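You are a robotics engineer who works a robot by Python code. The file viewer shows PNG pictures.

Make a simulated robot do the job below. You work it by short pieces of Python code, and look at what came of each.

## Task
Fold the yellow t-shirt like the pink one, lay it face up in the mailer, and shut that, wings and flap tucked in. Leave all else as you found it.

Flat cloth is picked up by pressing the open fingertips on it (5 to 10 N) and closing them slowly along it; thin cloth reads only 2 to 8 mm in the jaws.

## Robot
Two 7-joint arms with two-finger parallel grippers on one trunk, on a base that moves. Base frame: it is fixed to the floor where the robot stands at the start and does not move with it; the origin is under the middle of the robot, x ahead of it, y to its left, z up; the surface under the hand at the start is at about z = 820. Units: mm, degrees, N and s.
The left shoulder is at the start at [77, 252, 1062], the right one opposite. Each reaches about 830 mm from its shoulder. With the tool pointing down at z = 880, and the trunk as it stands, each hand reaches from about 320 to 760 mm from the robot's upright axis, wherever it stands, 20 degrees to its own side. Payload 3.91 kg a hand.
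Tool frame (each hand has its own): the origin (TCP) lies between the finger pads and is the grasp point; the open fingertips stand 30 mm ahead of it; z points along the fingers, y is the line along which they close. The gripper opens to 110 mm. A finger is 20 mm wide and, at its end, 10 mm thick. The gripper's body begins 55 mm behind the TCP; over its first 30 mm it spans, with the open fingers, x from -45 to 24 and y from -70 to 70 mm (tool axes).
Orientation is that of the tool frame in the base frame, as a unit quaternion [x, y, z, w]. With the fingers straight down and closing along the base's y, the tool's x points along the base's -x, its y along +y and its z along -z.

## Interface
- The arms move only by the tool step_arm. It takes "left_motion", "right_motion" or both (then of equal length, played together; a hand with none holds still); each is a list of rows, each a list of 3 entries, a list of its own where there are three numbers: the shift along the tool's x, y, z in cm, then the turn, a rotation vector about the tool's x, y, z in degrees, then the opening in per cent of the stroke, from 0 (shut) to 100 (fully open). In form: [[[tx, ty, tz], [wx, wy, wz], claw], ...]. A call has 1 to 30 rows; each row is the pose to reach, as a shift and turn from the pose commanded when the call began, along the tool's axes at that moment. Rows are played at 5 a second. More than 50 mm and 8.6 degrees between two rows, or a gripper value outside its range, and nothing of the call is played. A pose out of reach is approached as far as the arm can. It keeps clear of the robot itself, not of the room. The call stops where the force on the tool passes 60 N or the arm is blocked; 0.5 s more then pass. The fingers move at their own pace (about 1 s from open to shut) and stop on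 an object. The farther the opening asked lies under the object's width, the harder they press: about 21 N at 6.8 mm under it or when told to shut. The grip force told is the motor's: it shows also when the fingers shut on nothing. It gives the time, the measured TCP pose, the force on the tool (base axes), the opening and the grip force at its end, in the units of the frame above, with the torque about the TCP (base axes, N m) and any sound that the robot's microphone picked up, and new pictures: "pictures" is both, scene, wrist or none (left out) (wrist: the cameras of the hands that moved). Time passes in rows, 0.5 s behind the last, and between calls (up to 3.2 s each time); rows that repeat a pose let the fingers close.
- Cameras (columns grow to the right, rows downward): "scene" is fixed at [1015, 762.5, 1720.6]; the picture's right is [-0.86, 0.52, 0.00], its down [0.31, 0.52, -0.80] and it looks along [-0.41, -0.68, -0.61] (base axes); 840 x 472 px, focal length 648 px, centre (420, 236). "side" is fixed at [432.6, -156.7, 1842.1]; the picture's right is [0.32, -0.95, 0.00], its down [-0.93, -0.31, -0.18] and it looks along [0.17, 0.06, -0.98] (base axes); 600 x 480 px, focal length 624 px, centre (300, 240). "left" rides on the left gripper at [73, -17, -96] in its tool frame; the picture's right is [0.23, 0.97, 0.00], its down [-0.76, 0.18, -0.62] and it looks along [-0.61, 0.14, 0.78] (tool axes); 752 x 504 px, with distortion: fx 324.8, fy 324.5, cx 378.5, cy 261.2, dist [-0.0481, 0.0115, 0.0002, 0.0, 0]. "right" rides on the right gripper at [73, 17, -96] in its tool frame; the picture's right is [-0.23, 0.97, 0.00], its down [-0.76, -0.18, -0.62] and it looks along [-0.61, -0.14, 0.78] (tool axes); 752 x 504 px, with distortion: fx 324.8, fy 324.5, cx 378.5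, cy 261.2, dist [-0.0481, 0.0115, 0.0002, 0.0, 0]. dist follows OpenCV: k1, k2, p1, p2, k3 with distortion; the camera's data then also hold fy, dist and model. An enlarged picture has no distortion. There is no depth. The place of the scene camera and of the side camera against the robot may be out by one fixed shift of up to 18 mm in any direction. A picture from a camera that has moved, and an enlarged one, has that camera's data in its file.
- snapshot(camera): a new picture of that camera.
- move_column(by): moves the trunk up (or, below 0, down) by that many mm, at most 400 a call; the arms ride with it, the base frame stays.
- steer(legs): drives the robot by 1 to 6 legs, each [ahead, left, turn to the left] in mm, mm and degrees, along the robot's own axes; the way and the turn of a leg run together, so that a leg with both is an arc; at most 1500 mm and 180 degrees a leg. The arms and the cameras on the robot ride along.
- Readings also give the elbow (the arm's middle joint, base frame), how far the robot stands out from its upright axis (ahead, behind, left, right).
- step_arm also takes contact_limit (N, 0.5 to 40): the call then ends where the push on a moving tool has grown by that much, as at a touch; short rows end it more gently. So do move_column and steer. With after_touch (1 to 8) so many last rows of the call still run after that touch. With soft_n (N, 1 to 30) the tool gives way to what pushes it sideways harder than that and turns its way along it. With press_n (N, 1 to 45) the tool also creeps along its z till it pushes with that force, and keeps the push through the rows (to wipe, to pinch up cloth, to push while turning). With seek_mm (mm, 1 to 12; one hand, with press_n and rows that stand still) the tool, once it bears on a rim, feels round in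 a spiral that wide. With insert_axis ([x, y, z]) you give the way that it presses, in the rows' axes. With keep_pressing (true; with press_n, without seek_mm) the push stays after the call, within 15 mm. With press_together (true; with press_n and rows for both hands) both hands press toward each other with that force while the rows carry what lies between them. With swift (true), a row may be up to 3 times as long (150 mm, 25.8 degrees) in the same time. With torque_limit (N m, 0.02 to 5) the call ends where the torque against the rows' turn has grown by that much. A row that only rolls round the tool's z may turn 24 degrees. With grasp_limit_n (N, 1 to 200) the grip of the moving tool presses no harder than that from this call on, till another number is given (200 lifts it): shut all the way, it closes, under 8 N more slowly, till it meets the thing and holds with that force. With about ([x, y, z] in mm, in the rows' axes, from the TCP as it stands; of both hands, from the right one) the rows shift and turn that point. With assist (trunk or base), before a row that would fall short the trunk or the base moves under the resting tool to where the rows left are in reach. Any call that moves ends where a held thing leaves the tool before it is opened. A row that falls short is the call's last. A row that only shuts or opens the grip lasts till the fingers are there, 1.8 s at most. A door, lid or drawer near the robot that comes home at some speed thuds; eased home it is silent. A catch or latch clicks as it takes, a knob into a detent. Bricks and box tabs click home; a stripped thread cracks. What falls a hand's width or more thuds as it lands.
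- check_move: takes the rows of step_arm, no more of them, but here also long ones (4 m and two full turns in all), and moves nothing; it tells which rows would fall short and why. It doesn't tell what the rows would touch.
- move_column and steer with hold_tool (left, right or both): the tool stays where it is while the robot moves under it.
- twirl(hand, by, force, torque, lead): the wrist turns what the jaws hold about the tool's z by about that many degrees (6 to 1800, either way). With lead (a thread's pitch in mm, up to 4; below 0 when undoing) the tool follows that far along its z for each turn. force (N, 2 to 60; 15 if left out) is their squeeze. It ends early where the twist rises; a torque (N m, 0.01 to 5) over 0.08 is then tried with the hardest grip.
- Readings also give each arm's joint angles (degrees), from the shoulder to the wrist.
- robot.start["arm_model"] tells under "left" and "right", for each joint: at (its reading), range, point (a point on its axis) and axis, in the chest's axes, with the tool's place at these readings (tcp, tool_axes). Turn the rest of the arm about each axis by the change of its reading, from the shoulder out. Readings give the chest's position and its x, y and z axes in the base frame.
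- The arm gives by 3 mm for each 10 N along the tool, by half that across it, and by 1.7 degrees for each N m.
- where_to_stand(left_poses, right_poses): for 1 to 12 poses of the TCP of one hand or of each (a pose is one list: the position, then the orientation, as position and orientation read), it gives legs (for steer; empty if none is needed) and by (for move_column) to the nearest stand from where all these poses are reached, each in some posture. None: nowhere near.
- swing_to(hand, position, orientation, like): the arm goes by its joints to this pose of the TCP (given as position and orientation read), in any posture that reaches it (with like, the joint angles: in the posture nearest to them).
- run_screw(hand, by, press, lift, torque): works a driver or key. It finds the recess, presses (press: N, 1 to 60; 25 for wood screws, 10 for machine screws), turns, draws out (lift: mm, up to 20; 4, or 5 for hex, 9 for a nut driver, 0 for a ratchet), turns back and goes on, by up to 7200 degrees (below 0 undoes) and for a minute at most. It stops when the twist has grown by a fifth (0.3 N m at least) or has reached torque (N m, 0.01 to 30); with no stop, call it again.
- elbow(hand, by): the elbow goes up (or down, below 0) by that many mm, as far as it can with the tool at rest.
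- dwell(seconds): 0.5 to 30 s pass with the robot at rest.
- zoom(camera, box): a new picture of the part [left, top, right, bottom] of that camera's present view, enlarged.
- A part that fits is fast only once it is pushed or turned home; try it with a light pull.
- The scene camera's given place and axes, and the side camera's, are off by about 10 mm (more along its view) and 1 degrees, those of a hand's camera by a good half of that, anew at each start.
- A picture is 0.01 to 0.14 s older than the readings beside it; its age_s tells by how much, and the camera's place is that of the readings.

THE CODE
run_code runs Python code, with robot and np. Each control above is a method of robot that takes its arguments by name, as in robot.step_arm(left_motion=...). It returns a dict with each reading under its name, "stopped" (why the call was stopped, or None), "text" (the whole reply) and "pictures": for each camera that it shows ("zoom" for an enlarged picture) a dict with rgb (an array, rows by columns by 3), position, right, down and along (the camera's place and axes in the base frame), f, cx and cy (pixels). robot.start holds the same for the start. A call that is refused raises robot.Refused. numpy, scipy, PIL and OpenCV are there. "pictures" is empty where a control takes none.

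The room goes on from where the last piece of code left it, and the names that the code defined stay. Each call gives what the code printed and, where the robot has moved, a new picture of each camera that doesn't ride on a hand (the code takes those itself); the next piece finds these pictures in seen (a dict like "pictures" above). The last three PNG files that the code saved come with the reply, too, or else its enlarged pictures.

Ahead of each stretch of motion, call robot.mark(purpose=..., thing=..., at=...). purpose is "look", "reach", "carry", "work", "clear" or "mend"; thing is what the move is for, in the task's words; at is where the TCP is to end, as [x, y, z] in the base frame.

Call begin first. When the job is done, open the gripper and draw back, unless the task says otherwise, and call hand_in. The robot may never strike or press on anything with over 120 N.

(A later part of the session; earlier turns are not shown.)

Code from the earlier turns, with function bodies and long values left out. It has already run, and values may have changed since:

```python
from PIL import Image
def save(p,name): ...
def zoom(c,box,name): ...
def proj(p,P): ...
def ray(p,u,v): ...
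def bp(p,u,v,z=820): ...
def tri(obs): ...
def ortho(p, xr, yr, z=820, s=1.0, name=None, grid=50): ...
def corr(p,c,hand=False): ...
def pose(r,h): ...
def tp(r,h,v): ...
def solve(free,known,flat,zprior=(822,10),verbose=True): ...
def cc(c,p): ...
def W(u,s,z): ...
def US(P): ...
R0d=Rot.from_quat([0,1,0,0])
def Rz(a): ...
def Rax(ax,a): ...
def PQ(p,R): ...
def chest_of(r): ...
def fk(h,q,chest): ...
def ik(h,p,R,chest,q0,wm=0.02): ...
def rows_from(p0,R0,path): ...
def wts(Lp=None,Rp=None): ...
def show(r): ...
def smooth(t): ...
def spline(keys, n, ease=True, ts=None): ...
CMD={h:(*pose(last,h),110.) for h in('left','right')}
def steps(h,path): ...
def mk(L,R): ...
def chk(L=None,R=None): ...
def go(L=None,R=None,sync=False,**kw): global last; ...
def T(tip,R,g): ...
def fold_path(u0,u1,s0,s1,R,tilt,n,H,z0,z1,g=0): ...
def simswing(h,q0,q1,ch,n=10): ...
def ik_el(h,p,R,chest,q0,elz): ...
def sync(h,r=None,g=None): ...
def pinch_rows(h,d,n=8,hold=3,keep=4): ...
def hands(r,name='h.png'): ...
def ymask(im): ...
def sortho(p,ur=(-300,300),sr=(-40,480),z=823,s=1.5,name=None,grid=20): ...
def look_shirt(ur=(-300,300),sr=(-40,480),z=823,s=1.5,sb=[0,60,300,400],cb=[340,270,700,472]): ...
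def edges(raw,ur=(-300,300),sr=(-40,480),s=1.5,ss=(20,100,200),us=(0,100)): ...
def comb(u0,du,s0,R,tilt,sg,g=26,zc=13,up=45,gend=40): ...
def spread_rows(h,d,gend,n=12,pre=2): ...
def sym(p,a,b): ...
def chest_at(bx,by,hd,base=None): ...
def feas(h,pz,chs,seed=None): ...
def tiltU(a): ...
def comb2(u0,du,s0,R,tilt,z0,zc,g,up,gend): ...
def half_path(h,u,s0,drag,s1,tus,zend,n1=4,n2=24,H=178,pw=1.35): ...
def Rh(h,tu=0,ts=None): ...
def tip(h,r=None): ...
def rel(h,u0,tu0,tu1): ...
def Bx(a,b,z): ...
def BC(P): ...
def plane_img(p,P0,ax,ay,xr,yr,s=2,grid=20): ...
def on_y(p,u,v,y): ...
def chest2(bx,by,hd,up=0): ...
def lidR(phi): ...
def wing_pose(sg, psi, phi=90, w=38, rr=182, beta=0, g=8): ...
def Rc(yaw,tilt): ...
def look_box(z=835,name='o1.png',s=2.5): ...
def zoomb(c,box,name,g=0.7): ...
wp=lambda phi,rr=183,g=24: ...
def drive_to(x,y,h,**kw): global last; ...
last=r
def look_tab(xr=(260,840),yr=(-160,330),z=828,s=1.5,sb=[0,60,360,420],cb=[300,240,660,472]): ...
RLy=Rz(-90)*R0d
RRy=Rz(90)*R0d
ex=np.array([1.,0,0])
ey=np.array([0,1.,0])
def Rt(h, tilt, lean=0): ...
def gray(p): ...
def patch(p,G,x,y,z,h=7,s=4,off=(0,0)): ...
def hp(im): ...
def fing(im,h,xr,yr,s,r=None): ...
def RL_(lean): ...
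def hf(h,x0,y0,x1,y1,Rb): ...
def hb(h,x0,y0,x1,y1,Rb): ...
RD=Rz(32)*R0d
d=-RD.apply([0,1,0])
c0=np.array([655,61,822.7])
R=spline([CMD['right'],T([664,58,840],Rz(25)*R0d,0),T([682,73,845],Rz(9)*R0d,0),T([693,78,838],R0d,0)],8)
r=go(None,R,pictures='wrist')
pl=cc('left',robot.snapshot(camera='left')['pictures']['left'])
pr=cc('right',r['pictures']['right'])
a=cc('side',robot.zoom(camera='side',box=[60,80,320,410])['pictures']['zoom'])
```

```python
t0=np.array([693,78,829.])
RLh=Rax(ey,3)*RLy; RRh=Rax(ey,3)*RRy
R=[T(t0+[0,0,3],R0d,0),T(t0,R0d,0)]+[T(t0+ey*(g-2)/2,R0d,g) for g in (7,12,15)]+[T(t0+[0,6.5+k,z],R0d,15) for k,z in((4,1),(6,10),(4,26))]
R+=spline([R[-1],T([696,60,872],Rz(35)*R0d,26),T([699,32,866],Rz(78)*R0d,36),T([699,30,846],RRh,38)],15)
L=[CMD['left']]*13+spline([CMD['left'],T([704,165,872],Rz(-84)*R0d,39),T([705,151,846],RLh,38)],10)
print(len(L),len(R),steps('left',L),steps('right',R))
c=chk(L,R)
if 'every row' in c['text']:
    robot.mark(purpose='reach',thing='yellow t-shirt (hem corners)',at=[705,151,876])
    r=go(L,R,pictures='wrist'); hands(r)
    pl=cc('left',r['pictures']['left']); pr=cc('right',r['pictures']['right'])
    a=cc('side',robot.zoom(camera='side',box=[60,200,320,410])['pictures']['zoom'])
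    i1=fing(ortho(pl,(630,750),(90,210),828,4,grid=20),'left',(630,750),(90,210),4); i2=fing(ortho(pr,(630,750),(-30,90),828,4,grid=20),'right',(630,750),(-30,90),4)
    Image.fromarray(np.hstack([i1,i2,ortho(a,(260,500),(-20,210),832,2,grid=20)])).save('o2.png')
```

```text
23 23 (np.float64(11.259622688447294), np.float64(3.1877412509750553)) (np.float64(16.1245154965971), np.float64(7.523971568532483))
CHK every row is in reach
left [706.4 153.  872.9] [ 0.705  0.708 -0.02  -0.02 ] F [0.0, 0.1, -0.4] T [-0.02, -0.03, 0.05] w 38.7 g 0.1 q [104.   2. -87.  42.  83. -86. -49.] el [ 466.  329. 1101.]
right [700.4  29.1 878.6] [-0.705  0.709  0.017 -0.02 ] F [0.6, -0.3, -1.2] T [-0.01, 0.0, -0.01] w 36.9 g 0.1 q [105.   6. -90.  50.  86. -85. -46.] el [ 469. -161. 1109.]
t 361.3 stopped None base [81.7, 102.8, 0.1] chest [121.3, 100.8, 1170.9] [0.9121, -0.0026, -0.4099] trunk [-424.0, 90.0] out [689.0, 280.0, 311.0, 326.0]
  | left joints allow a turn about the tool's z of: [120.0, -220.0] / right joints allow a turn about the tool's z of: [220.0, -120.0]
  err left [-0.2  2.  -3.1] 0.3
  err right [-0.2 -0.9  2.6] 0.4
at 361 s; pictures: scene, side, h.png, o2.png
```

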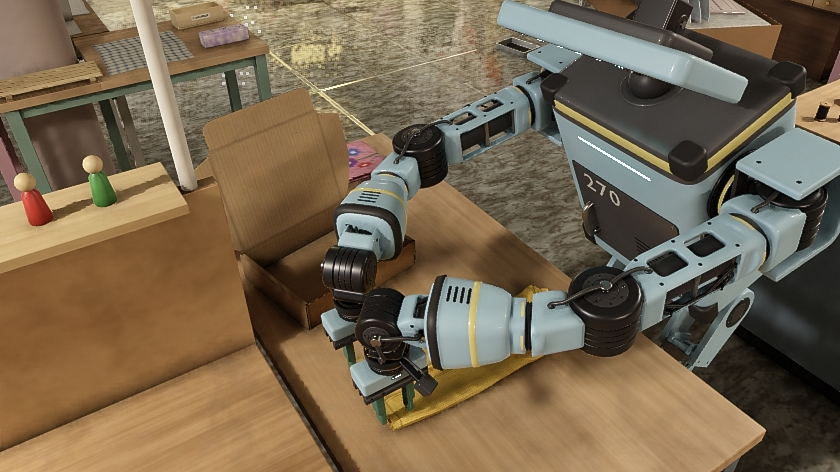

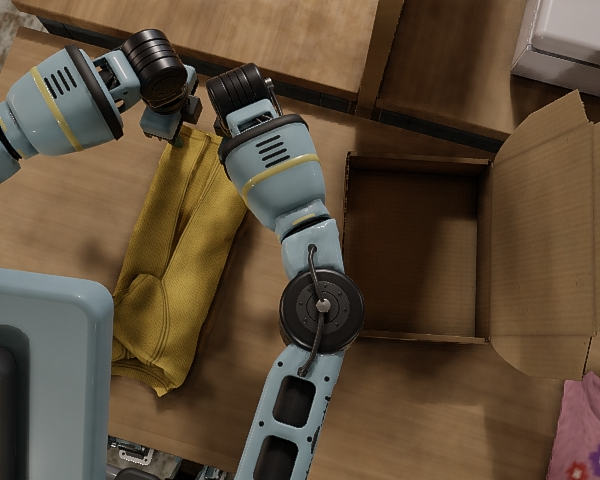

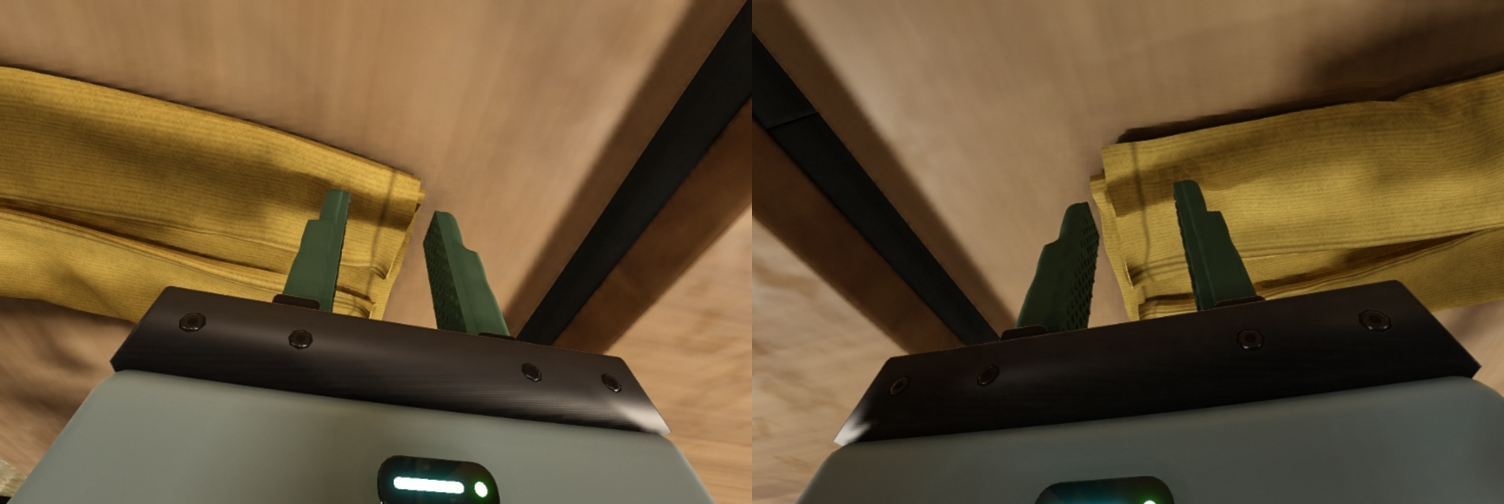

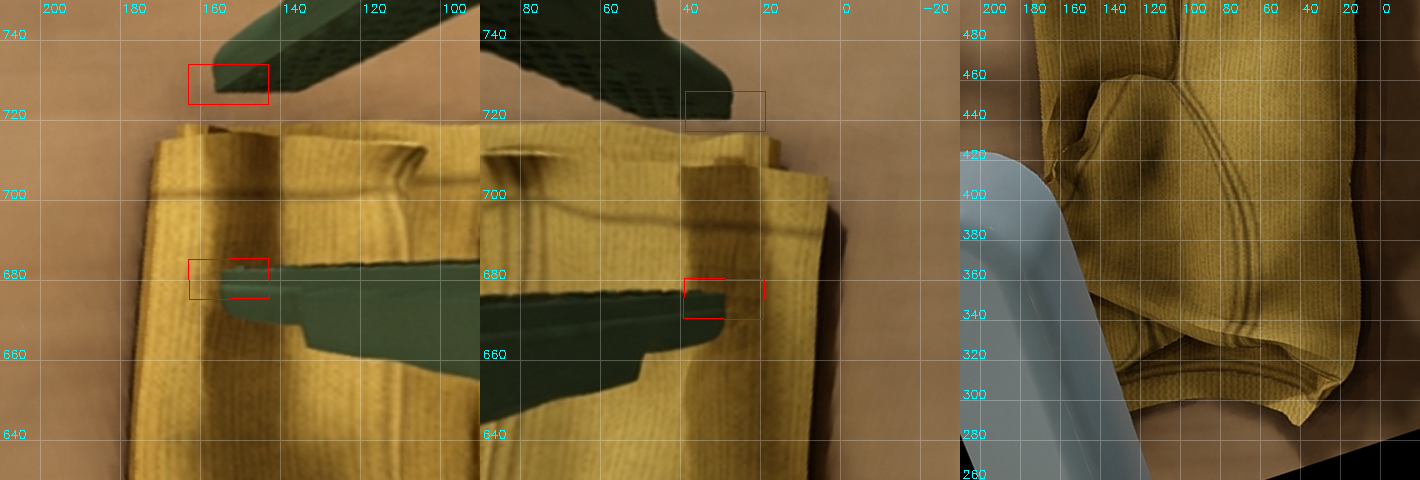

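```python
robot.mark(purpose='reach',thing='yellow t-shirt (hem corners)',at=[689,152,854])
L=spline([CMD['left'],T([705,150,832],RLh,38)],3); R=spline([CMD['right'],T([703,31,827],RRh,38)],3)
r=go(L,R)
r=go([CMD['left']]*5,[CMD['right']]*5,press_n=7,sync=True); sync('left'); sync('right')
dl=-RLh.apply([0,1,0]); dr=RRh.apply([0,1,0]); print(dl,dr)
r=go(pinch_rows('left',dl,keep=7),pinch_rows('right',dr,keep=7),press_n=7,sync=True); sync('left'); sync('right')
zl=zoomb('left',[200,100,560,341],'z1.png',0.9); zr=zoomb('right',[200,100,560,341],'z2.png',0.9)
```

```text
left [705.7 152.9 860.4] [ 0.705  0.709 -0.019 -0.02 ] F [0.3, 0.0, 0.4] T [0.02, 0.03, 0.02] w 38.7 g 0.0 q [102.   1. -87.  41.  82. -85. -49.] el [ 466.  326. 1092.]
right [704.3  31.4 858.7] [ 0.708 -0.706 -0.016  0.02 ] F [0.5, 0.3, 0.0] T [0.0, 0.0, 0.02] w 36.9 g 0.1 q [103.   4. -90.  45.  85. -84. -49.] el [ 466. -147. 1098.]
t 362.3 stopped None base [81.7, 102.9, 0.1] chest [121.4, 101.0, 1170.9] [0.9121, -0.0026, -0.41] trunk [-424.0, 90.0] out [688.0, 280.0, 309.0, 317.0]
  | left joints allow a turn about the tool's z of: [120.0, -220.0] / right joints allow a turn about the tool's z of: [220.0, -120.0]
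  err left [-0.9  2.9 -1.6] 0.4
  err right [-0.3  0.4  1.7] 0.4
left [706.4 153.  852.4] [ 0.705  0.708 -0.019 -0.019] F [-0.1, -1.3, 5.9] T [-0.04, 0.15, 0.0] w 38.7 g 0.4 q [101.   0. -87.  40.  82. -84. -50.] el [ 467.  324. 1093.]
right [704.4  30.6 853.1] [-0.707  0.707  0.018 -0.019] F [1.6, -0.7, 7.5] T [0.03, 0.11, -0.02] w 36.8 g 0.1 q [102.   4. -90.  44.  84. -83. -50.] el [ 467. -147. 1092.]
t 363.4 stopped None base [81.8, 102.8, 0.1] chest [120.7, 100.8, 1171.5] [0.9125, -0.0026, -0.409] trunk [-424.0, 90.0] out [688.0, 281.0, 308.0, 316.0]
  | left joints allow a turn about the tool's z of: [120.0, -220.0] / right joints allow a turn about the tool's z of: [220.0, -120.0]
  err left [-0.2  3.  -9.6] 0.3
  err right [-0.2 -0.4 -3.9] 0.1
[-9.98629535e-01 -1.66696084e-16  5.23359562e-02] [-9.98629535e-01  1.66696084e-16  5.23359562e-02]
left [690.2 151.3 853.2] [ 0.706  0.708 -0.02  -0.018] F [1.4, -0.2, 7.0] T [-0.04, 0.01, 0.03] w 6.4 g 6.4 q [101.   4. -87.  48.  81. -85. -45.] el [ 465.  349. 1087.]
right [688.   30.7 853.8] [-0.706  0.707  0.017 -0.019] F [0.9, 1.6, 6.3] T [0.08, -0.01, 0.02] w 7.0 g 8.1 q [102.   7. -90.  52.  83. -84. -45.] el [ 465. -166. 1093.]
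t 370.8 stopped None base [81.8, 102.8, 0.1] chest [120.9, 100.8, 1171.3] [0.9124, -0.0026, -0.4094] trunk [-424.0, 90.0] out [673.0, 281.0, 316.0, 333.0]
  | left joints allow a turn about the tool's z of: [120.0, -220.0] / right joints allow a turn about the tool's z of: [220.0, -120.0]
  err left [-0.6 -1.7  1.8] 0.2
  err right [-0.8  0.1  2.2] 0.1
at 371 s; pictures: scene, side, z1.png, z2.png
```

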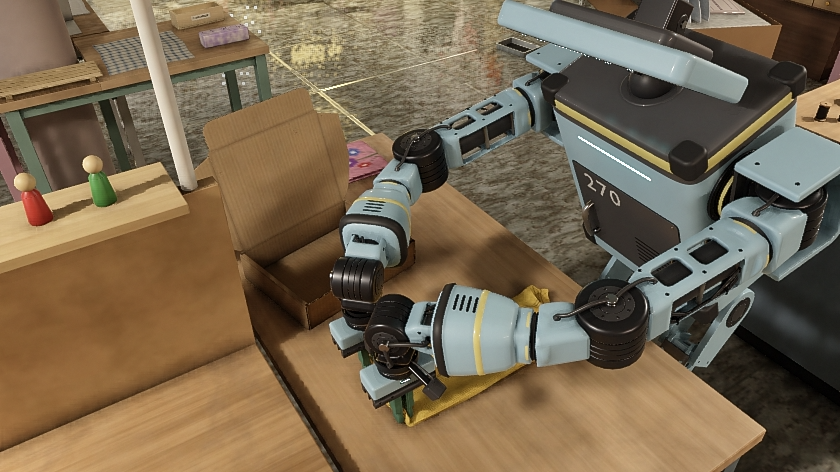

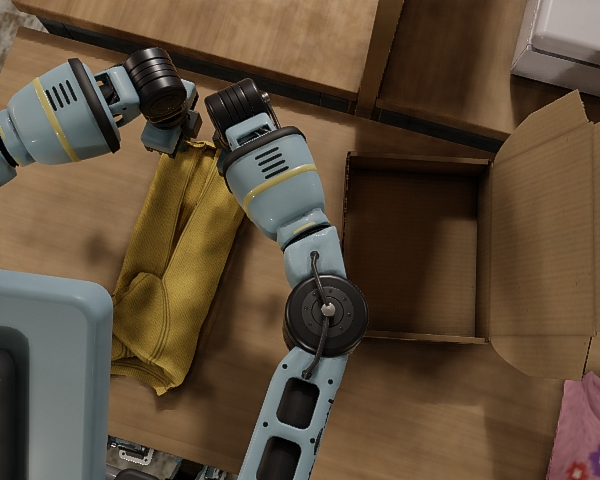

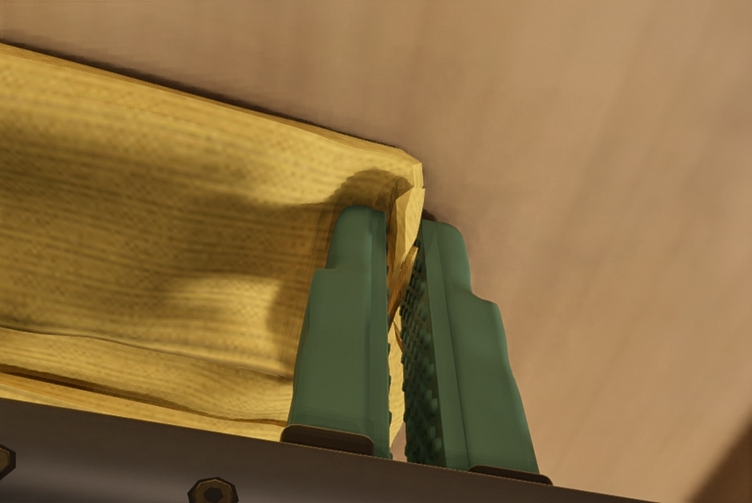

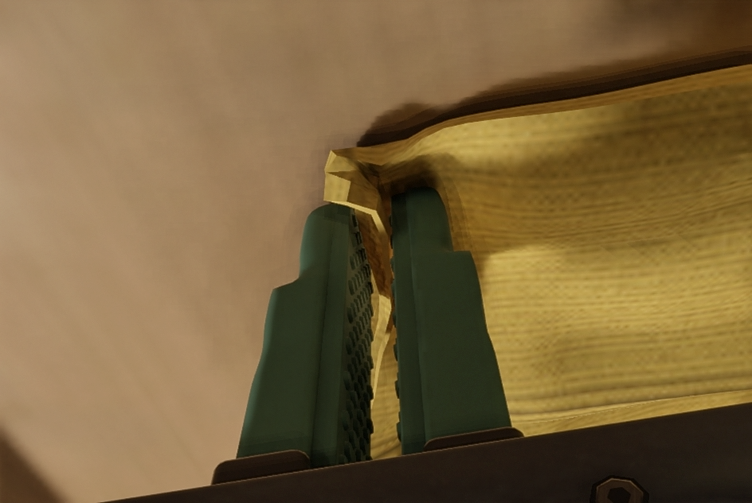

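```python
def hf2(h,x0,y0,x1,y1,Rb):
    ks=[CMD[h]]
    for f,z,t in((0.06,874,3),(0.25,955,2),(0.5,992,0),(0.76,956,-3),(0.94,886,-7),(1,850,-8)):
        ks.append(T([x0+(x1-x0)*f,y0+(y1-y0)*f,z],Rax(ey,t)*Rb,0))
    return ks
kl=hf2('left',688,151,338,151,RLy); kr=hf2('right',686,31,338,31,RRy)
ts=np.cumsum([0]+[np.linalg.norm(kl[i+1][0]-kl[i][0]) for i in range(len(kl)-1)])
L=spline(kl,21,ts=ts); R=spline(kr,21,ts=ts)
print(steps('left',L),steps('right',R))
c=chk(L,R)
if 'every row' in c['text']:
    robot.mark(purpose='work',thing='yellow t-shirt (fold the hem onto the shoulders)',at=[334,151,880])
    r=go(L,R,pictures='wrist'); hands(r)
    pl=cc('left',r['pictures']['left']); pr=cc('right',r['pictures']['right'])
    a=cc('side',robot.zoom(camera='side',box=[80,210,300,410])['pictures']['zoom'])
    Image.fromarray(np.hstack([ortho(pl,(260,560),(90,210),830,2.6,grid=20),ortho(a,(260,560),(-20,210),838,2.6,grid=20),ortho(pr,(260,560),(-20,100),830,2.6,grid=20)])).save('o1.png')
    zs=zoomb('scene',[440,270,620,400],'z1.png',0.9)
```

```text
(np.float64(30.716536343484517), np.float64(1.063796235439631)) (np.float64(30.56799706004182), np.float64(1.063796235439631))
CHK every row is in reach
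left [333.4 151.7 880.6] [0.706 0.705 0.048 0.045] F [0.2, -0.1, 0.6] T [0.03, 0.03, 0.01] w 5.2 g 3.8 q [  98.   18. -100.  139.   62.  -97.   32.] el [ 452.  424. 1065.]
right [334.1  31.6 875.9] [ 0.706 -0.705  0.05  -0.05 ] F [0.8, -0.2, -0.9] T [0.0, 0.05, -0.02] w 4.5 g 21.1 q [ 100.   21. -102.  142.   61.  -94.   32.] el [ 449. -246. 1076.]
t 375.4 stopped None base [81.7, 102.8, 0.1] chest [121.7, 100.5, 1171.5] [0.9124, -0.0026, -0.4093] trunk [-424.0, 90.0] out [446.0, 280.0, 397.0, 417.0]
  | left joints allow a turn about the tool's z of: [230.0, -150.0] / right joints allow a turn about the tool's z of: [150.0, -230.0]
  err left [-0.4  0.7  0.9] 0.5
  err right [ 0.3  0.6 -3.8] 0.1
at 375 s; pictures: scene, side, h.png, o1.png, z1.png
```

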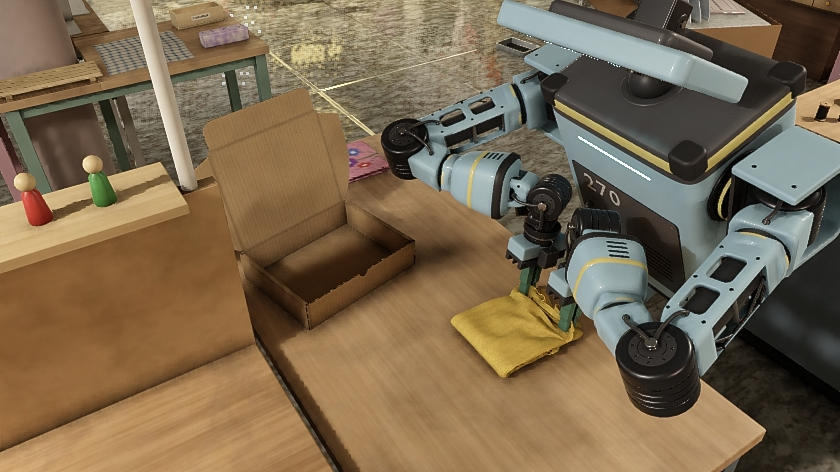

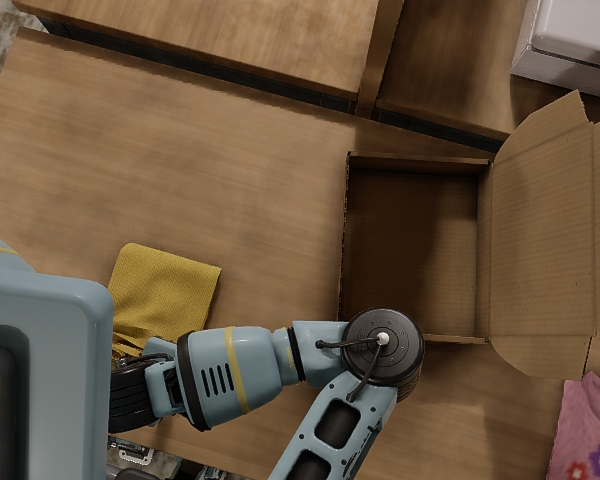

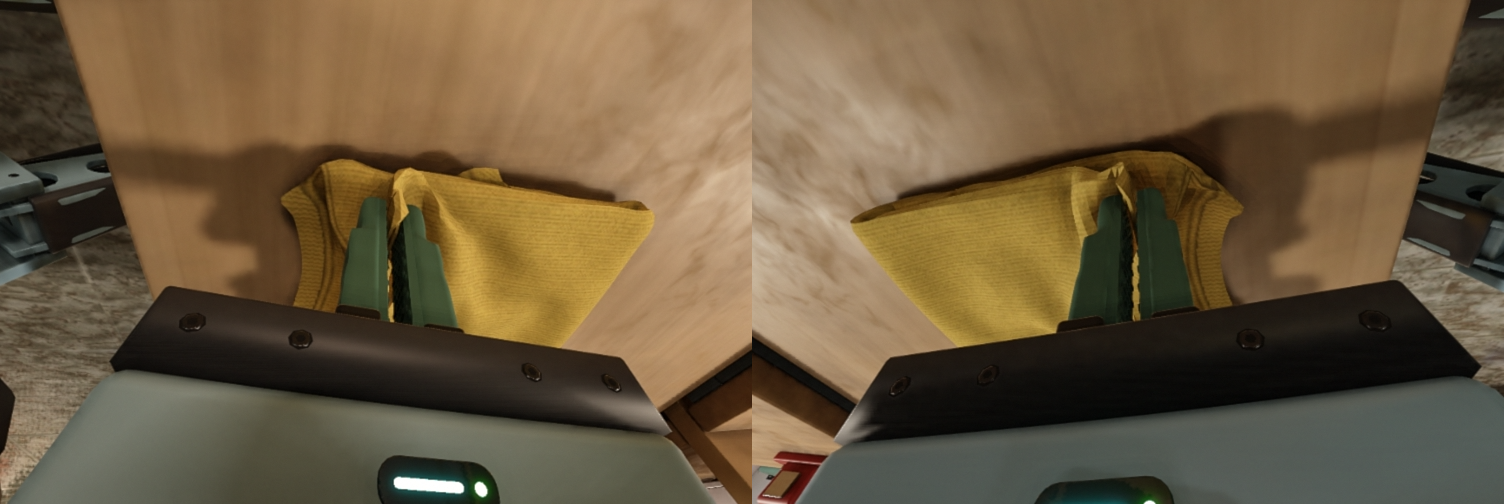

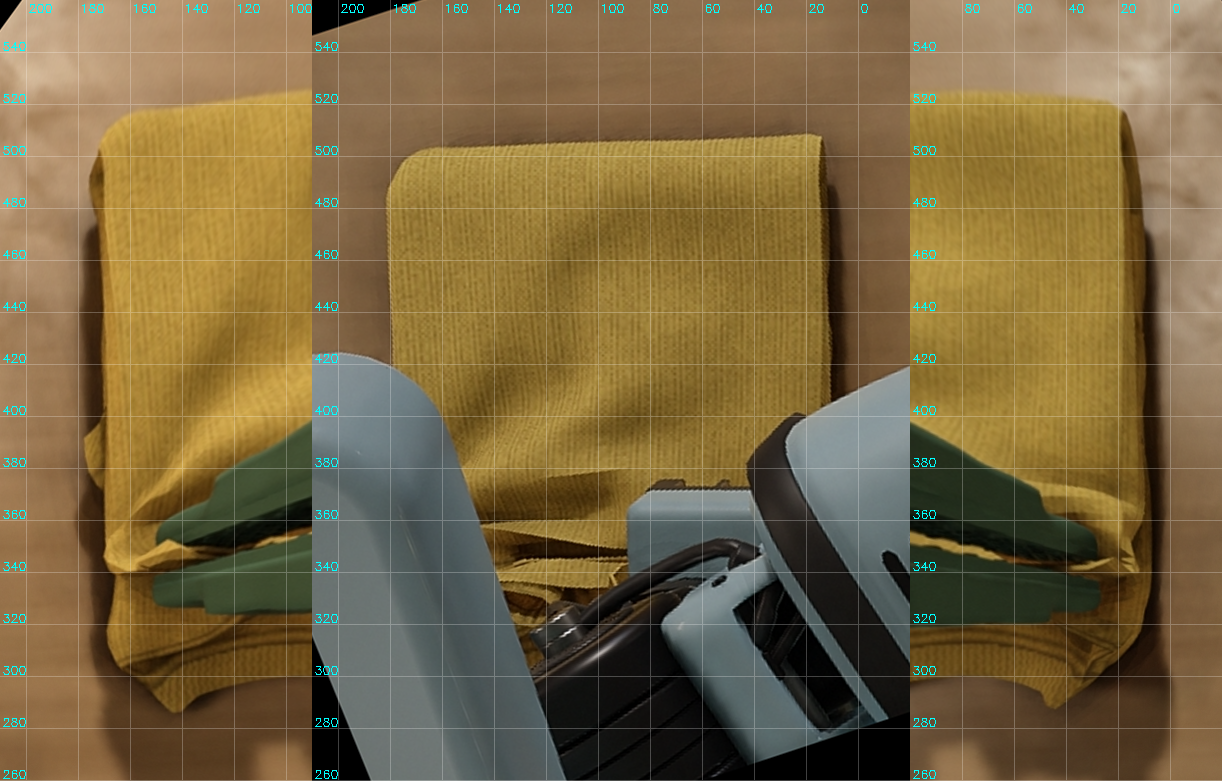

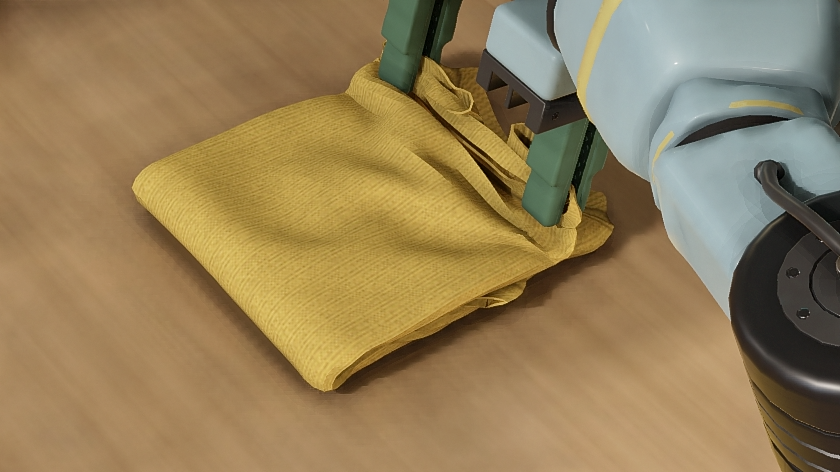

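```python
def farpose(xf,y,zf,tilt,g,Rb,gc=None):
    Rm=Rax(ey,-tilt)*Rb; ax=Rax(ey,-tilt).apply(ex)
    return T(np.array([xf,y,zf])-ax*(g if gc is None else gc)/2,Rm,g)
def regrip(y,Rb,dz):
    P=[farpose(336,y,844+dz,7,0,Rb,5),farpose(332,y,838+dz,5,0,Rb,5),farpose(331,y,833+dz,3,0,Rb,5)]
    P+=[farpose(331,y,832+dz,3,g,Rb) for g in (12,22,32,42,51)]
    P+=[farpose(331,y,832+dz,t,51,Rb) for t in (6,9)]
    return P
L=regrip(151,RLy,0); R=regrip(31,RRy,1.5)
c=chk(L+[farpose(331,151,830,18,20,RLy),farpose(331,151,830,18,10,RLy)],R+[farpose(331,31,830,18,20,RRy),farpose(331,31,830,18,10,RRy)])
c=chk(L,R)
if 'every row' in c['text']:
    robot.mark(purpose='reach',thing='yellow t-shirt (all layers at the open end)',at=[301,151,858])
    r=go(L,R,pictures='wrist'); hands(r)
    zl=zoomb('left',[200,100,560,341],'z1.png',0.9); zr=zoomb('right',[200,100,560,341],'z2.png',0.9)
    zs=zoomb('scene',[500,275,600,365],'z3.png',0.9)
```

```text
CHK right hand would fall short: row 11, 12 (row 11: joint 4 at its end (1 is at the shoulder); short by 11.0 mm and 9.0 degrees; the last pose is in reach with the trunk moved by 50.0 mm; with assist the robot looks for a place from which the rows are in reach)
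CHK every row is in reach
left [302.6 151.8 857.9] [0.705 0.705 0.054 0.054] F [0.5, -1.0, 0.2] T [0.0, -0.04, 0.01] w 50.9 g 0.4 q [  94.   14. -105.  142.   55.  -99.   38.] el [ 447.  408. 1041.]
right [301.6  32.2 856.3] [-0.704  0.706 -0.056  0.054] F [-0.9, -0.7, 1.2] T [-0.01, -0.04, -0.02] w 50.6 g 0.1 q [  96.   17. -108.  144.   54.  -97.   39.] el [ 446. -221. 1051.]
t 378.0 stopped None base [81.7, 102.8, 0.1] chest [121.8, 101.1, 1170.9] [0.9129, -0.0026, -0.4082] trunk [-424.0, 90.0] out [444.0, 280.0, 383.0, 400.0]
  | left joints allow a turn about the tool's z of: [230.0, -140.0] / right joints allow a turn about the tool's z of: [0.0, 0.0]
  err left [1.5 0.8 0.3] 0.2
  err right [ 0.5  1.2 -2.8] 0.2
at 378 s; pictures: scene, side, z1.png, z2.png, z3.png
```

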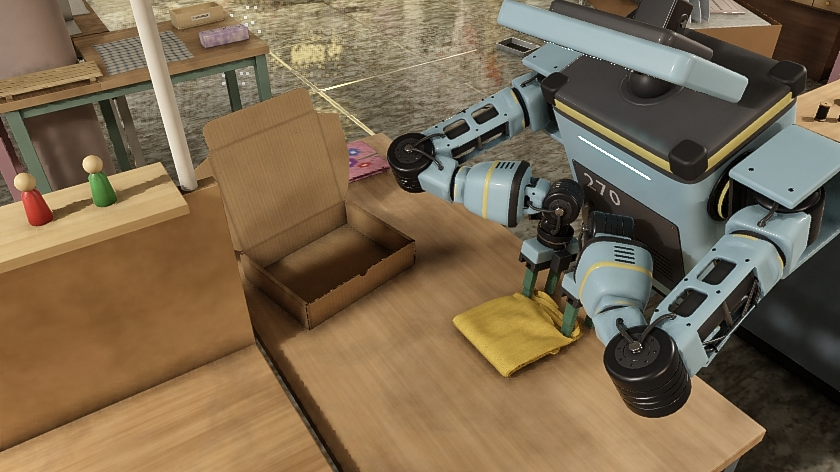

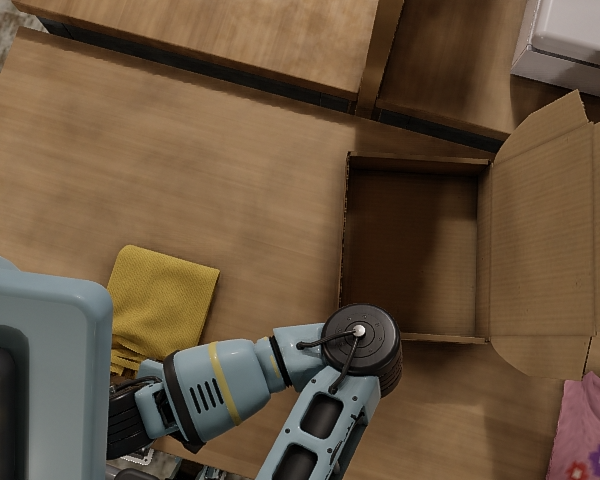

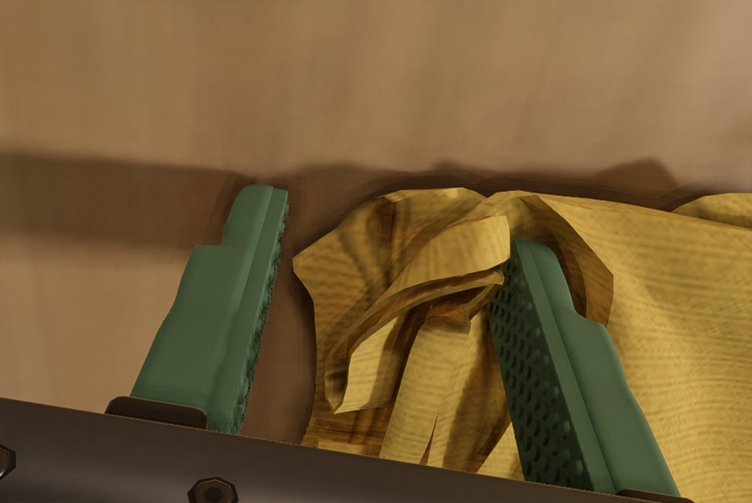

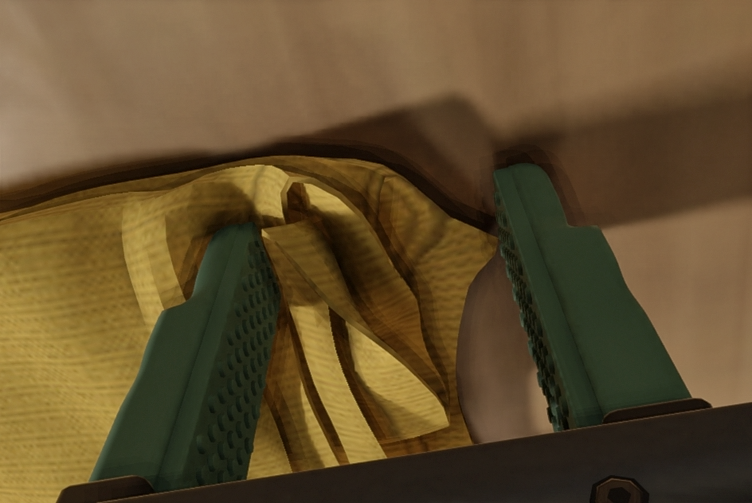

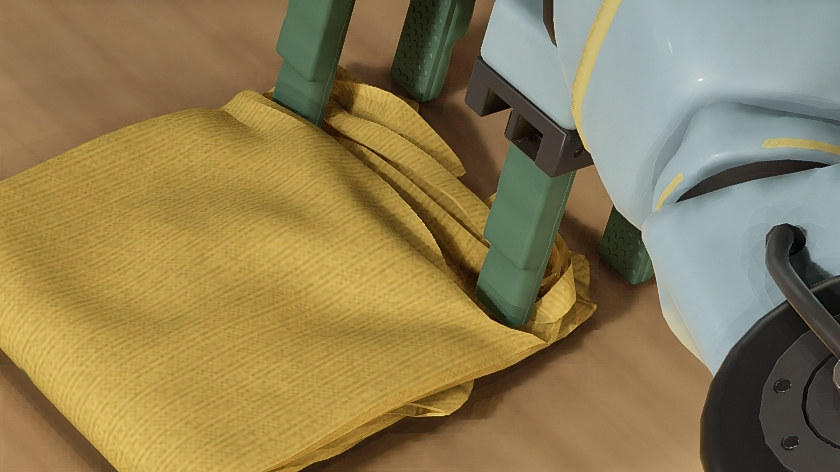

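```python
robot.mark(purpose='reach',thing='yellow t-shirt (all layers at the open end)',at=[320,151,858])
r=go([CMD['left']]*4,[CMD['right']]*4,press_n=7,sync=True); sync('left'); sync('right')
def close_rows(h,Rb):
    p,Rm,g=CMD[h]; tip=p+Rm.apply([0,0,30]); f=tip+Rax(ey,-9).apply(ex)*g/2
    P=[]
    for i in range(1,11):
        gi=g*(1-i/10); P.append(farpose(f[0],f[1],f[2],9+4*i/10,gi,Rb,max(gi,12)))
    return P+[P[-1]]*3
L=close_rows('left',RLy); R=close_rows('right',RRy)
c=chk(L,R)
if 'every row' in c['text']:
    r=go(L,R,press_n=7,sync=True); sync('left'); sync('right')
    zl=zoomb('left',[200,100,560,341],'z1.png',0.9); zr=zoomb('right',[200,100,560,341],'z2.png',0.9)
    zs=zoomb('scene',[500,275,600,365],'z3.png',0.9)
```

```text
left [302.9 151.9 854.8] [0.705 0.705 0.054 0.054] F [0.7, 0.9, 7.3] T [0.03, 0.01, 0.02] w 51.0 g 0.0 q [  93.   15. -105.  141.   55.  -99.   38.] el [ 445.  409. 1040.]
right [303.1  31.3 855.5] [ 0.705 -0.705  0.055 -0.053] F [-0.5, -0.5, 4.9] T [0.01, 0.0, 0.01] w 50.3 g 0.0 q [  96.   18. -108.  144.   54.  -96.   38.] el [ 446. -225. 1053.]
t 379.2 stopped None base [81.8, 102.8, 0.1] chest [121.6, 101.0, 1171.0] [0.913, -0.0026, -0.408] trunk [-424.0, 90.0] out [443.0, 280.0, 384.0, 402.0]
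  | left joints allow a turn about the tool's z of: [220.0, -140.0] / right joints allow a turn about the tool's z of: [150.0, -210.0]
  err left [ 1.8  0.9 -2.8] 0.2
  err right [ 2.   0.3 -3.6] 0.3
CHK every row is in reach
left [320.  151.  857.4] [0.703 0.702 0.08  0.081] F [-0.8, -0.4, 6.9] T [-0.02, -0.05, -0.01] w 8.5 g 20.9 q [  95.   15. -106.  141.   52. -100.   38.] el [ 448.  406. 1048.]
right [320.1  31.9 856.8] [ 0.702 -0.702  0.084 -0.083] F [0.4, 0.0, 5.9] T [0.02, -0.06, -0.06] w 7.9 g 19.4 q [  97.   18. -109.  143.   51.  -98.   38.] el [ 446. -224. 1060.]
t 382.2 stopped None base [81.7, 102.8, 0.1] chest [121.3, 101.0, 1170.9] [0.913, -0.0026, -0.4079] trunk [-424.0, 90.0] out [445.0, 280.0, 385.0, 402.0]
  | left joints allow a turn about the tool's z of: [210.0, -150.0] / right joints allow a turn about the tool's z of: [150.0, -200.0]
  err left [-0.4 -0.9  2.5] 0.1
  err right [-0.4  0.7  0.5] 0.6
at 382 s; pictures: scene, side, z1.png, z2.png, z3.png
```

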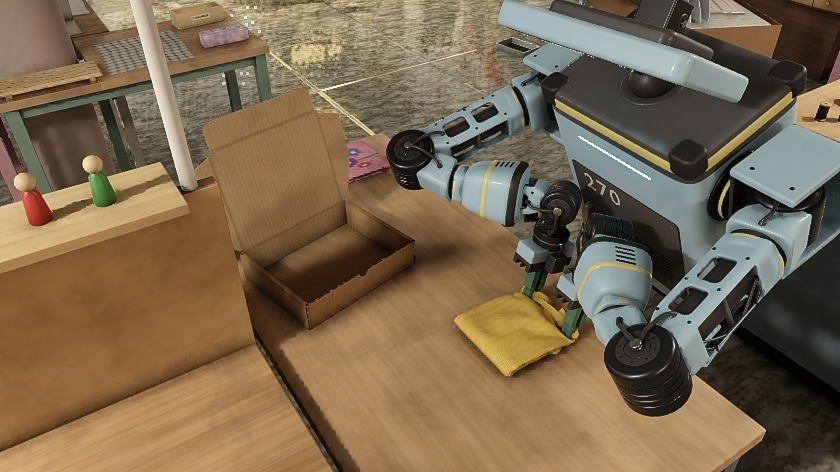

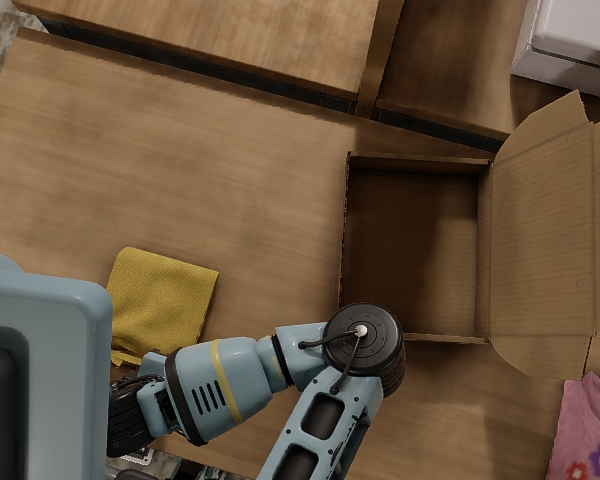

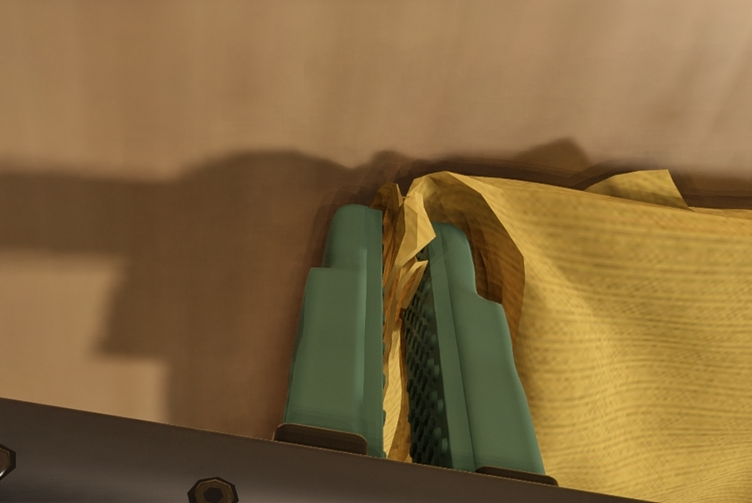

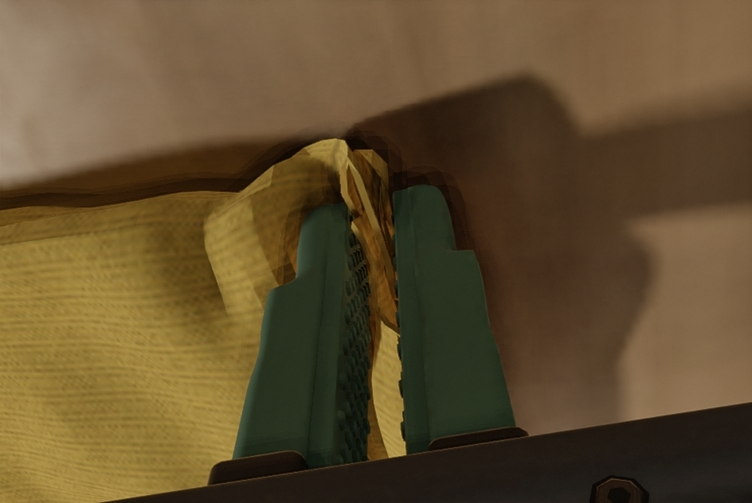

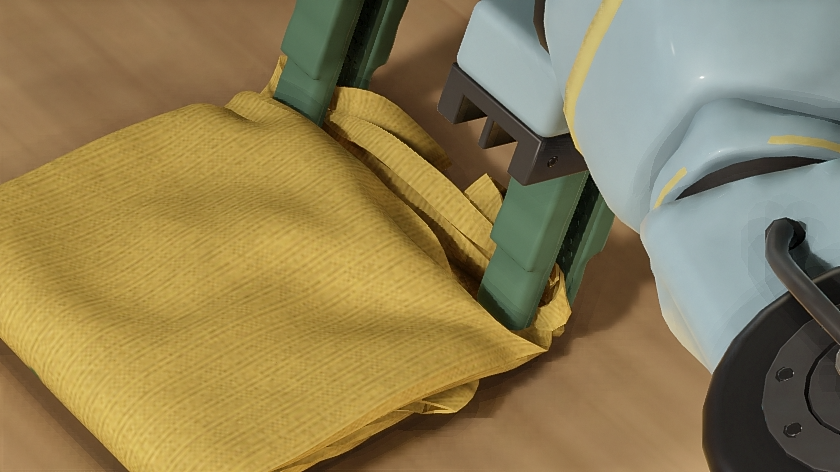

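```python
def lift(h,y,Rb):
    ks=[CMD[h]]+[T([x,y,z],Rax(ey,-t)*Rb,0) for x,z,t in ((342,872,6),(395,955,9),(460,1022,20),(498,1092,32))]
    return spline(ks,16,ts=[0,55,150,245,325])
L=lift('left',151.5,RLy); R=lift('right',31,RRy)
print(steps('left',L),steps('right',R))
c=chk(L,R)
if 'every row' in c['text']:
    robot.mark(purpose='carry',thing='yellow t-shirt',at=[482,151,1117])
    r=go(L,R,pictures='wrist'); hands(r)
    zs=zoomb('scene',[400,130,640,390],'z1.png',0.9)
```

```text
(np.float64(25.874418462985467), np.float64(3.082580566406255)) (np.float64(25.86180764426043), np.float64(3.082580566406255))
CHK every row is in reach
left [ 481.2  151.7 1117.8] [0.68  0.679 0.199 0.192] F [-0.6, -0.6, -0.4] T [-0.01, 0.04, 0.01] w 7.2 g 18.3 q [133.  22. -84. 128.  81. -99.  14.] el [ 443.  451. 1269.]
right [ 483.4   31.3 1117.3] [ 0.681 -0.679  0.192 -0.197] F [-0.3, 0.0, -0.2] T [0.0, 0.07, 0.01] w 6.9 g 16.5 q [ 131.   26.  -81.  130.   80. -100.   12.] el [ 437. -272. 1255.]
t 385.9 stopped None base [81.7, 102.8, 0.1] chest [121.7, 100.6, 1169.3] [0.911, -0.0026, -0.4124] trunk [-424.0, 90.0] out [431.0, 281.0, 415.0, 437.0]
  | left joints allow a turn about the tool's z of: [180.0, -160.0] / right joints allow a turn about the tool's z of: [160.0, -180.0]
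  err left [-0.9  0.2  0.4] 0.6
  err right [ 1.3  0.3 -0.1] 0.4
at 386 s; pictures: scene, side, h.png, z1.png
```

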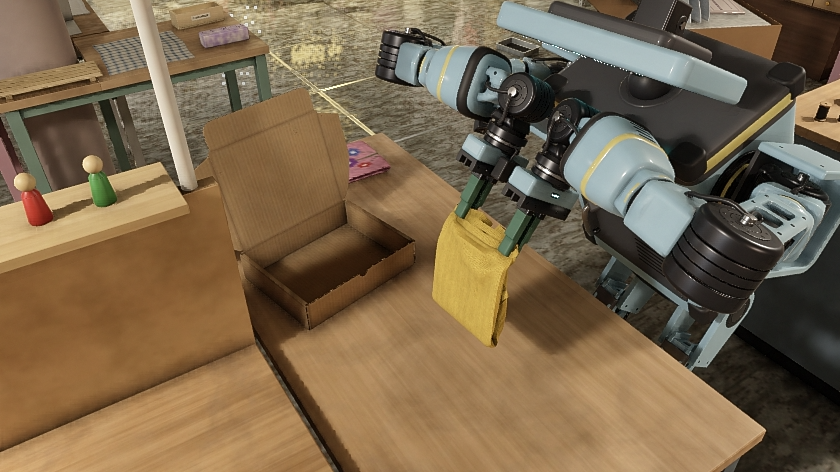

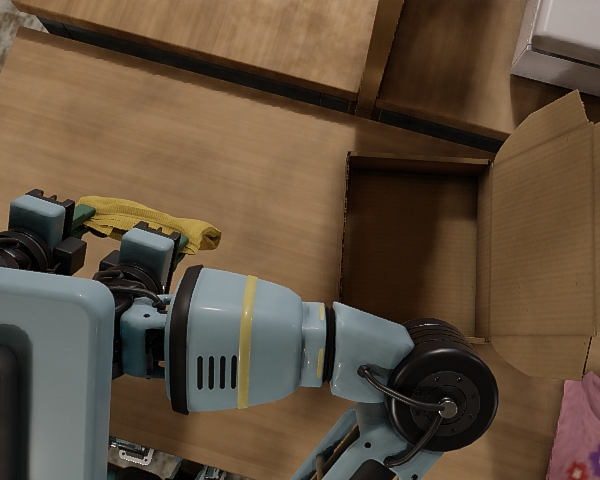

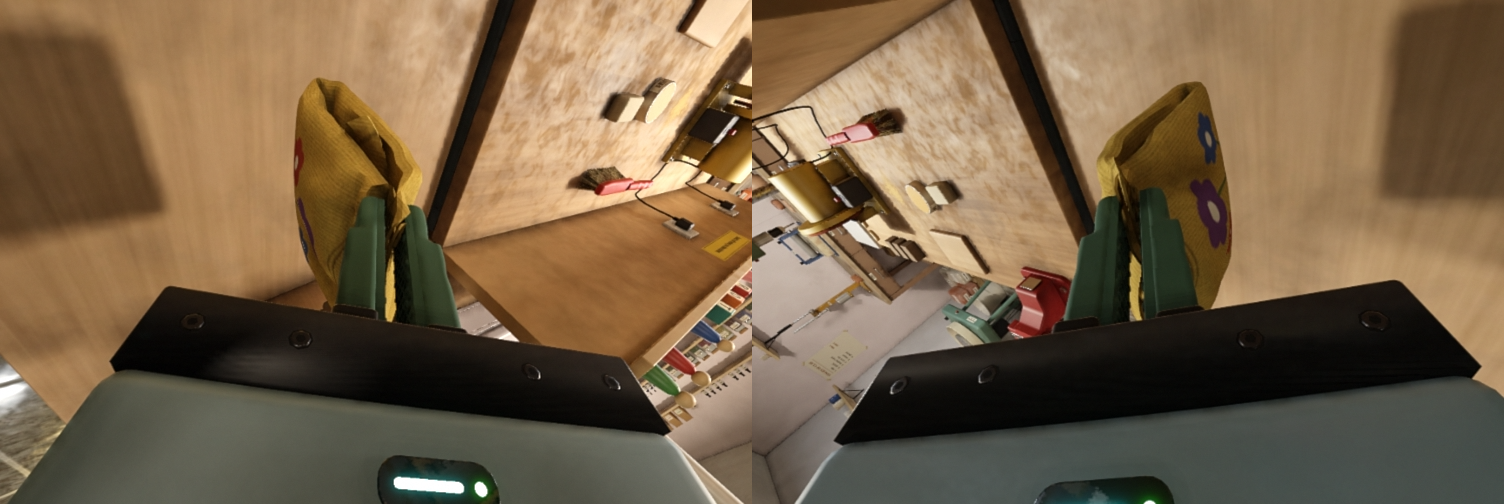

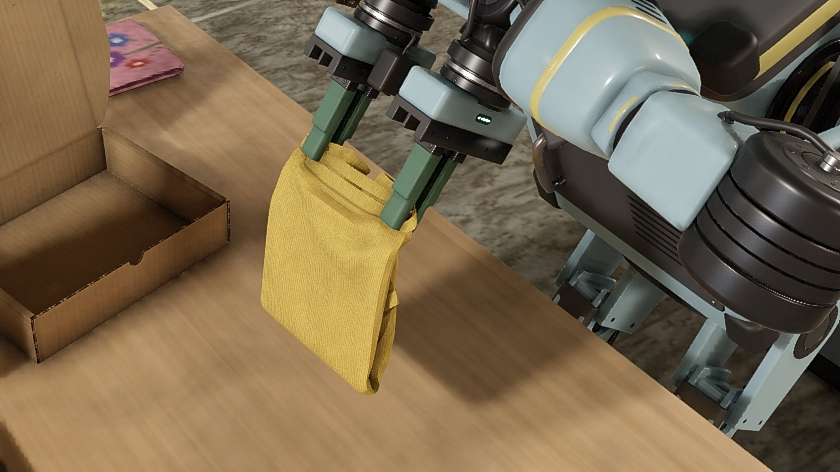

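```python
def onx(p,u,v,x):
    d=ray(p,u,v); return p['position']+d*(x-p['position'][0])/d[0]
pl=cc('left',r['pictures']['left']); pr=cc('right',r['pictures']['right'])
BL,e=tri([(zs,371,393),(pl,318,79)]); BR,e2_=tri([(zs,262,303),(pr,446,83)]); print(BL.round(),np.round(e,1),BR.round(),np.round(e2_,1))
if min(BL[2],BR[2])>895:
    robot.mark(purpose='carry',thing='yellow t-shirt',at=[515,-25,1117])
    r=drive_to(112,-5,-10)
```

```text
[528. 174. 926.] [0.7 0.7] [542.  16. 920.] [6. 6.]
left [ 513.6  -26.6 1117.2] [0.736 0.617 0.181 0.21 ] F [0.1, 0.2, -0.4] T [-0.03, 0.05, 0.01] w 7.3 g 18.3 q [133.  22. -84. 128.  81. -99.  14.] el [ 528.  276. 1266.]
right [ 494.3 -143.  1117.7] [-0.618  0.737 -0.21   0.177] F [0.7, 0.1, -1.3] T [0.02, 0.03, 0.04] w 6.9 g 16.3 q [ 131.   26.  -81.  130.   81. -100.   12.] el [ 401. -431. 1256.]
t 388.5 stopped None base [114.8, -3.9, -10.1] chest [151.1, -12.6, 1169.1] [0.8968, -0.1612, -0.4121] trunk [-423.0, 92.0] out [431.0, 281.0, 415.0, 435.0]
at 389 s; pictures: scene, side
```

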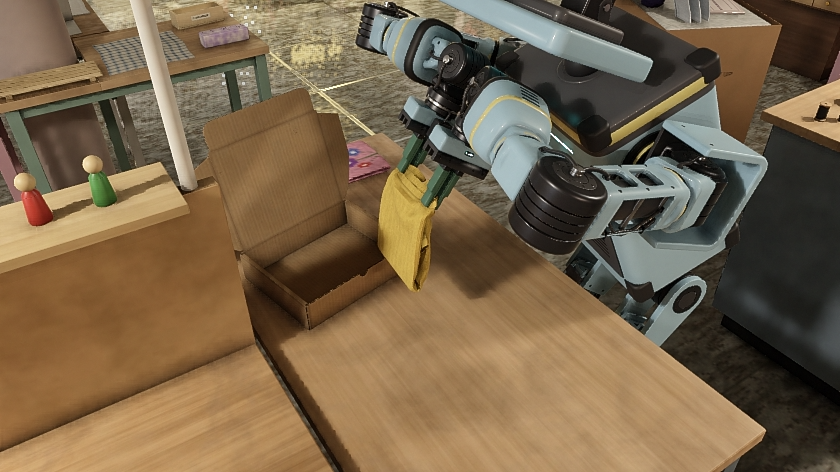

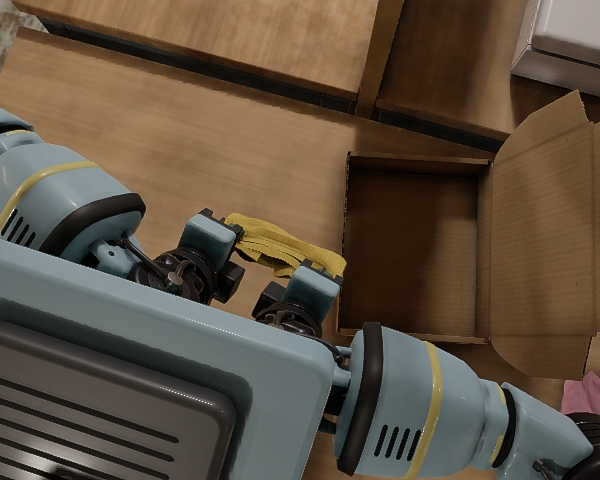

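```python
def Rbx(tilt,lean,Rb): return Rz(13.9)*Rax(ey,-tilt)*Rax(ex,-lean)*Rb
def bxp(a,b,z,tilt,lean,Rb,g=0): return T(Bx(a,b,z),Rbx(tilt,lean,Rb),g)
print(BC(tp(last,'left',[0,0,30])),BC(tp(last,'right',[0,0,30])))
def over(h,Rb,s):
    t=BC(tp(last,h,[0,0,30])); c0=(BC(tp(last,'left',[0,0,30]))+BC(tp(last,'right',[0,0,30])))/2
    ks=[CMD[h]]
    for f,z,tl in((0.45,1092,30),(0.88,1082,27),(1,1052,25),(1,1018,23)):
        a=c0[0]+(-128-c0[0])*f; b=c0[1]+(108-c0[1])*f; yaw=-24*(1-f)
        off=Rz(yaw).apply([0,s*60,0]); ks.append(T(Bx(a+off[0],b+off[1],z),Rz(yaw)*Rbx(tl,0,Rb),0))
    return spline(ks,16,ts=[0,90,176,215,250])
L=over('left',RLy,1); R=over('right',RRy,-1)
print(steps('left',L),steps('right',R),[round(np.linalg.norm((l[0]+l[1].apply([0,0,30]))-(q[0]+q[1].apply([0,0,30]))),1) for l,q in zip(L,R)])
lay=[(-70,984,16,5),(-5,942,10,10),(48,886,5,14),(67,848,2,15),(100,838,0,15)]
chk(L+[bxp(a,168,z,t,l,RLy) for a,z,t,l in lay],R+[bxp(a,48,z,t,l,RRy) for a,z,t,l in lay])
c=chk(L,R)
if 'every row' in c['text']:
    robot.mark(purpose='carry',thing='yellow t-shirt',at=list(map(float,L[-1][0].round())))
    r=go(L,R,pictures='wrist'); hands(r)
    zs=zoomb('scene',[215,100,455,340],'z1.png',0.8)
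```

```text
[ -43.84966596  366.45598844 1091.81513982] [ -90.71814244  257.98620247 1092.2233788 ]
(np.float64(23.51875232560301), np.float64(2.432887463908652)) (np.float64(22.966106544864427), np.float64(2.4328874639086555)) [np.float64(118.5), np.float64(118.8), np.float64(119.2), np.float64(119.5), np.float64(119.8), np.float64(120.0), np.float64(120.1), np.float64(120.0), np.float64(120.0), np.float64(120.0), np.float64(120.0), np.float64(119.9), np.float64(120.0), np.float64(120.1), np.float64(120.1), np.float64(120.0)]
CHK left hand would fall short: row 10, 11, 12, 13, 14, 15, 16, 17 (row 10: the arm would meet the robot's body; short by 10.0 mm and 1.0 degrees; another posture of the arm reaches the last pose; with assist the robot looks for a place from which the rows are in reach)
CHK left hand would fall short: row 10, 11, 12, 13, 14, 15, 16 (row 10: the arm would meet the robot's body; short by 10.0 mm and 1.0 degrees; no clear posture reaches the last pose from here; it does with the base -141.0 mm ahead and -141.0 to the left; with assist the robot looks for a place from which the rows are in reach)
at 389 s; pictures: scene, side
```

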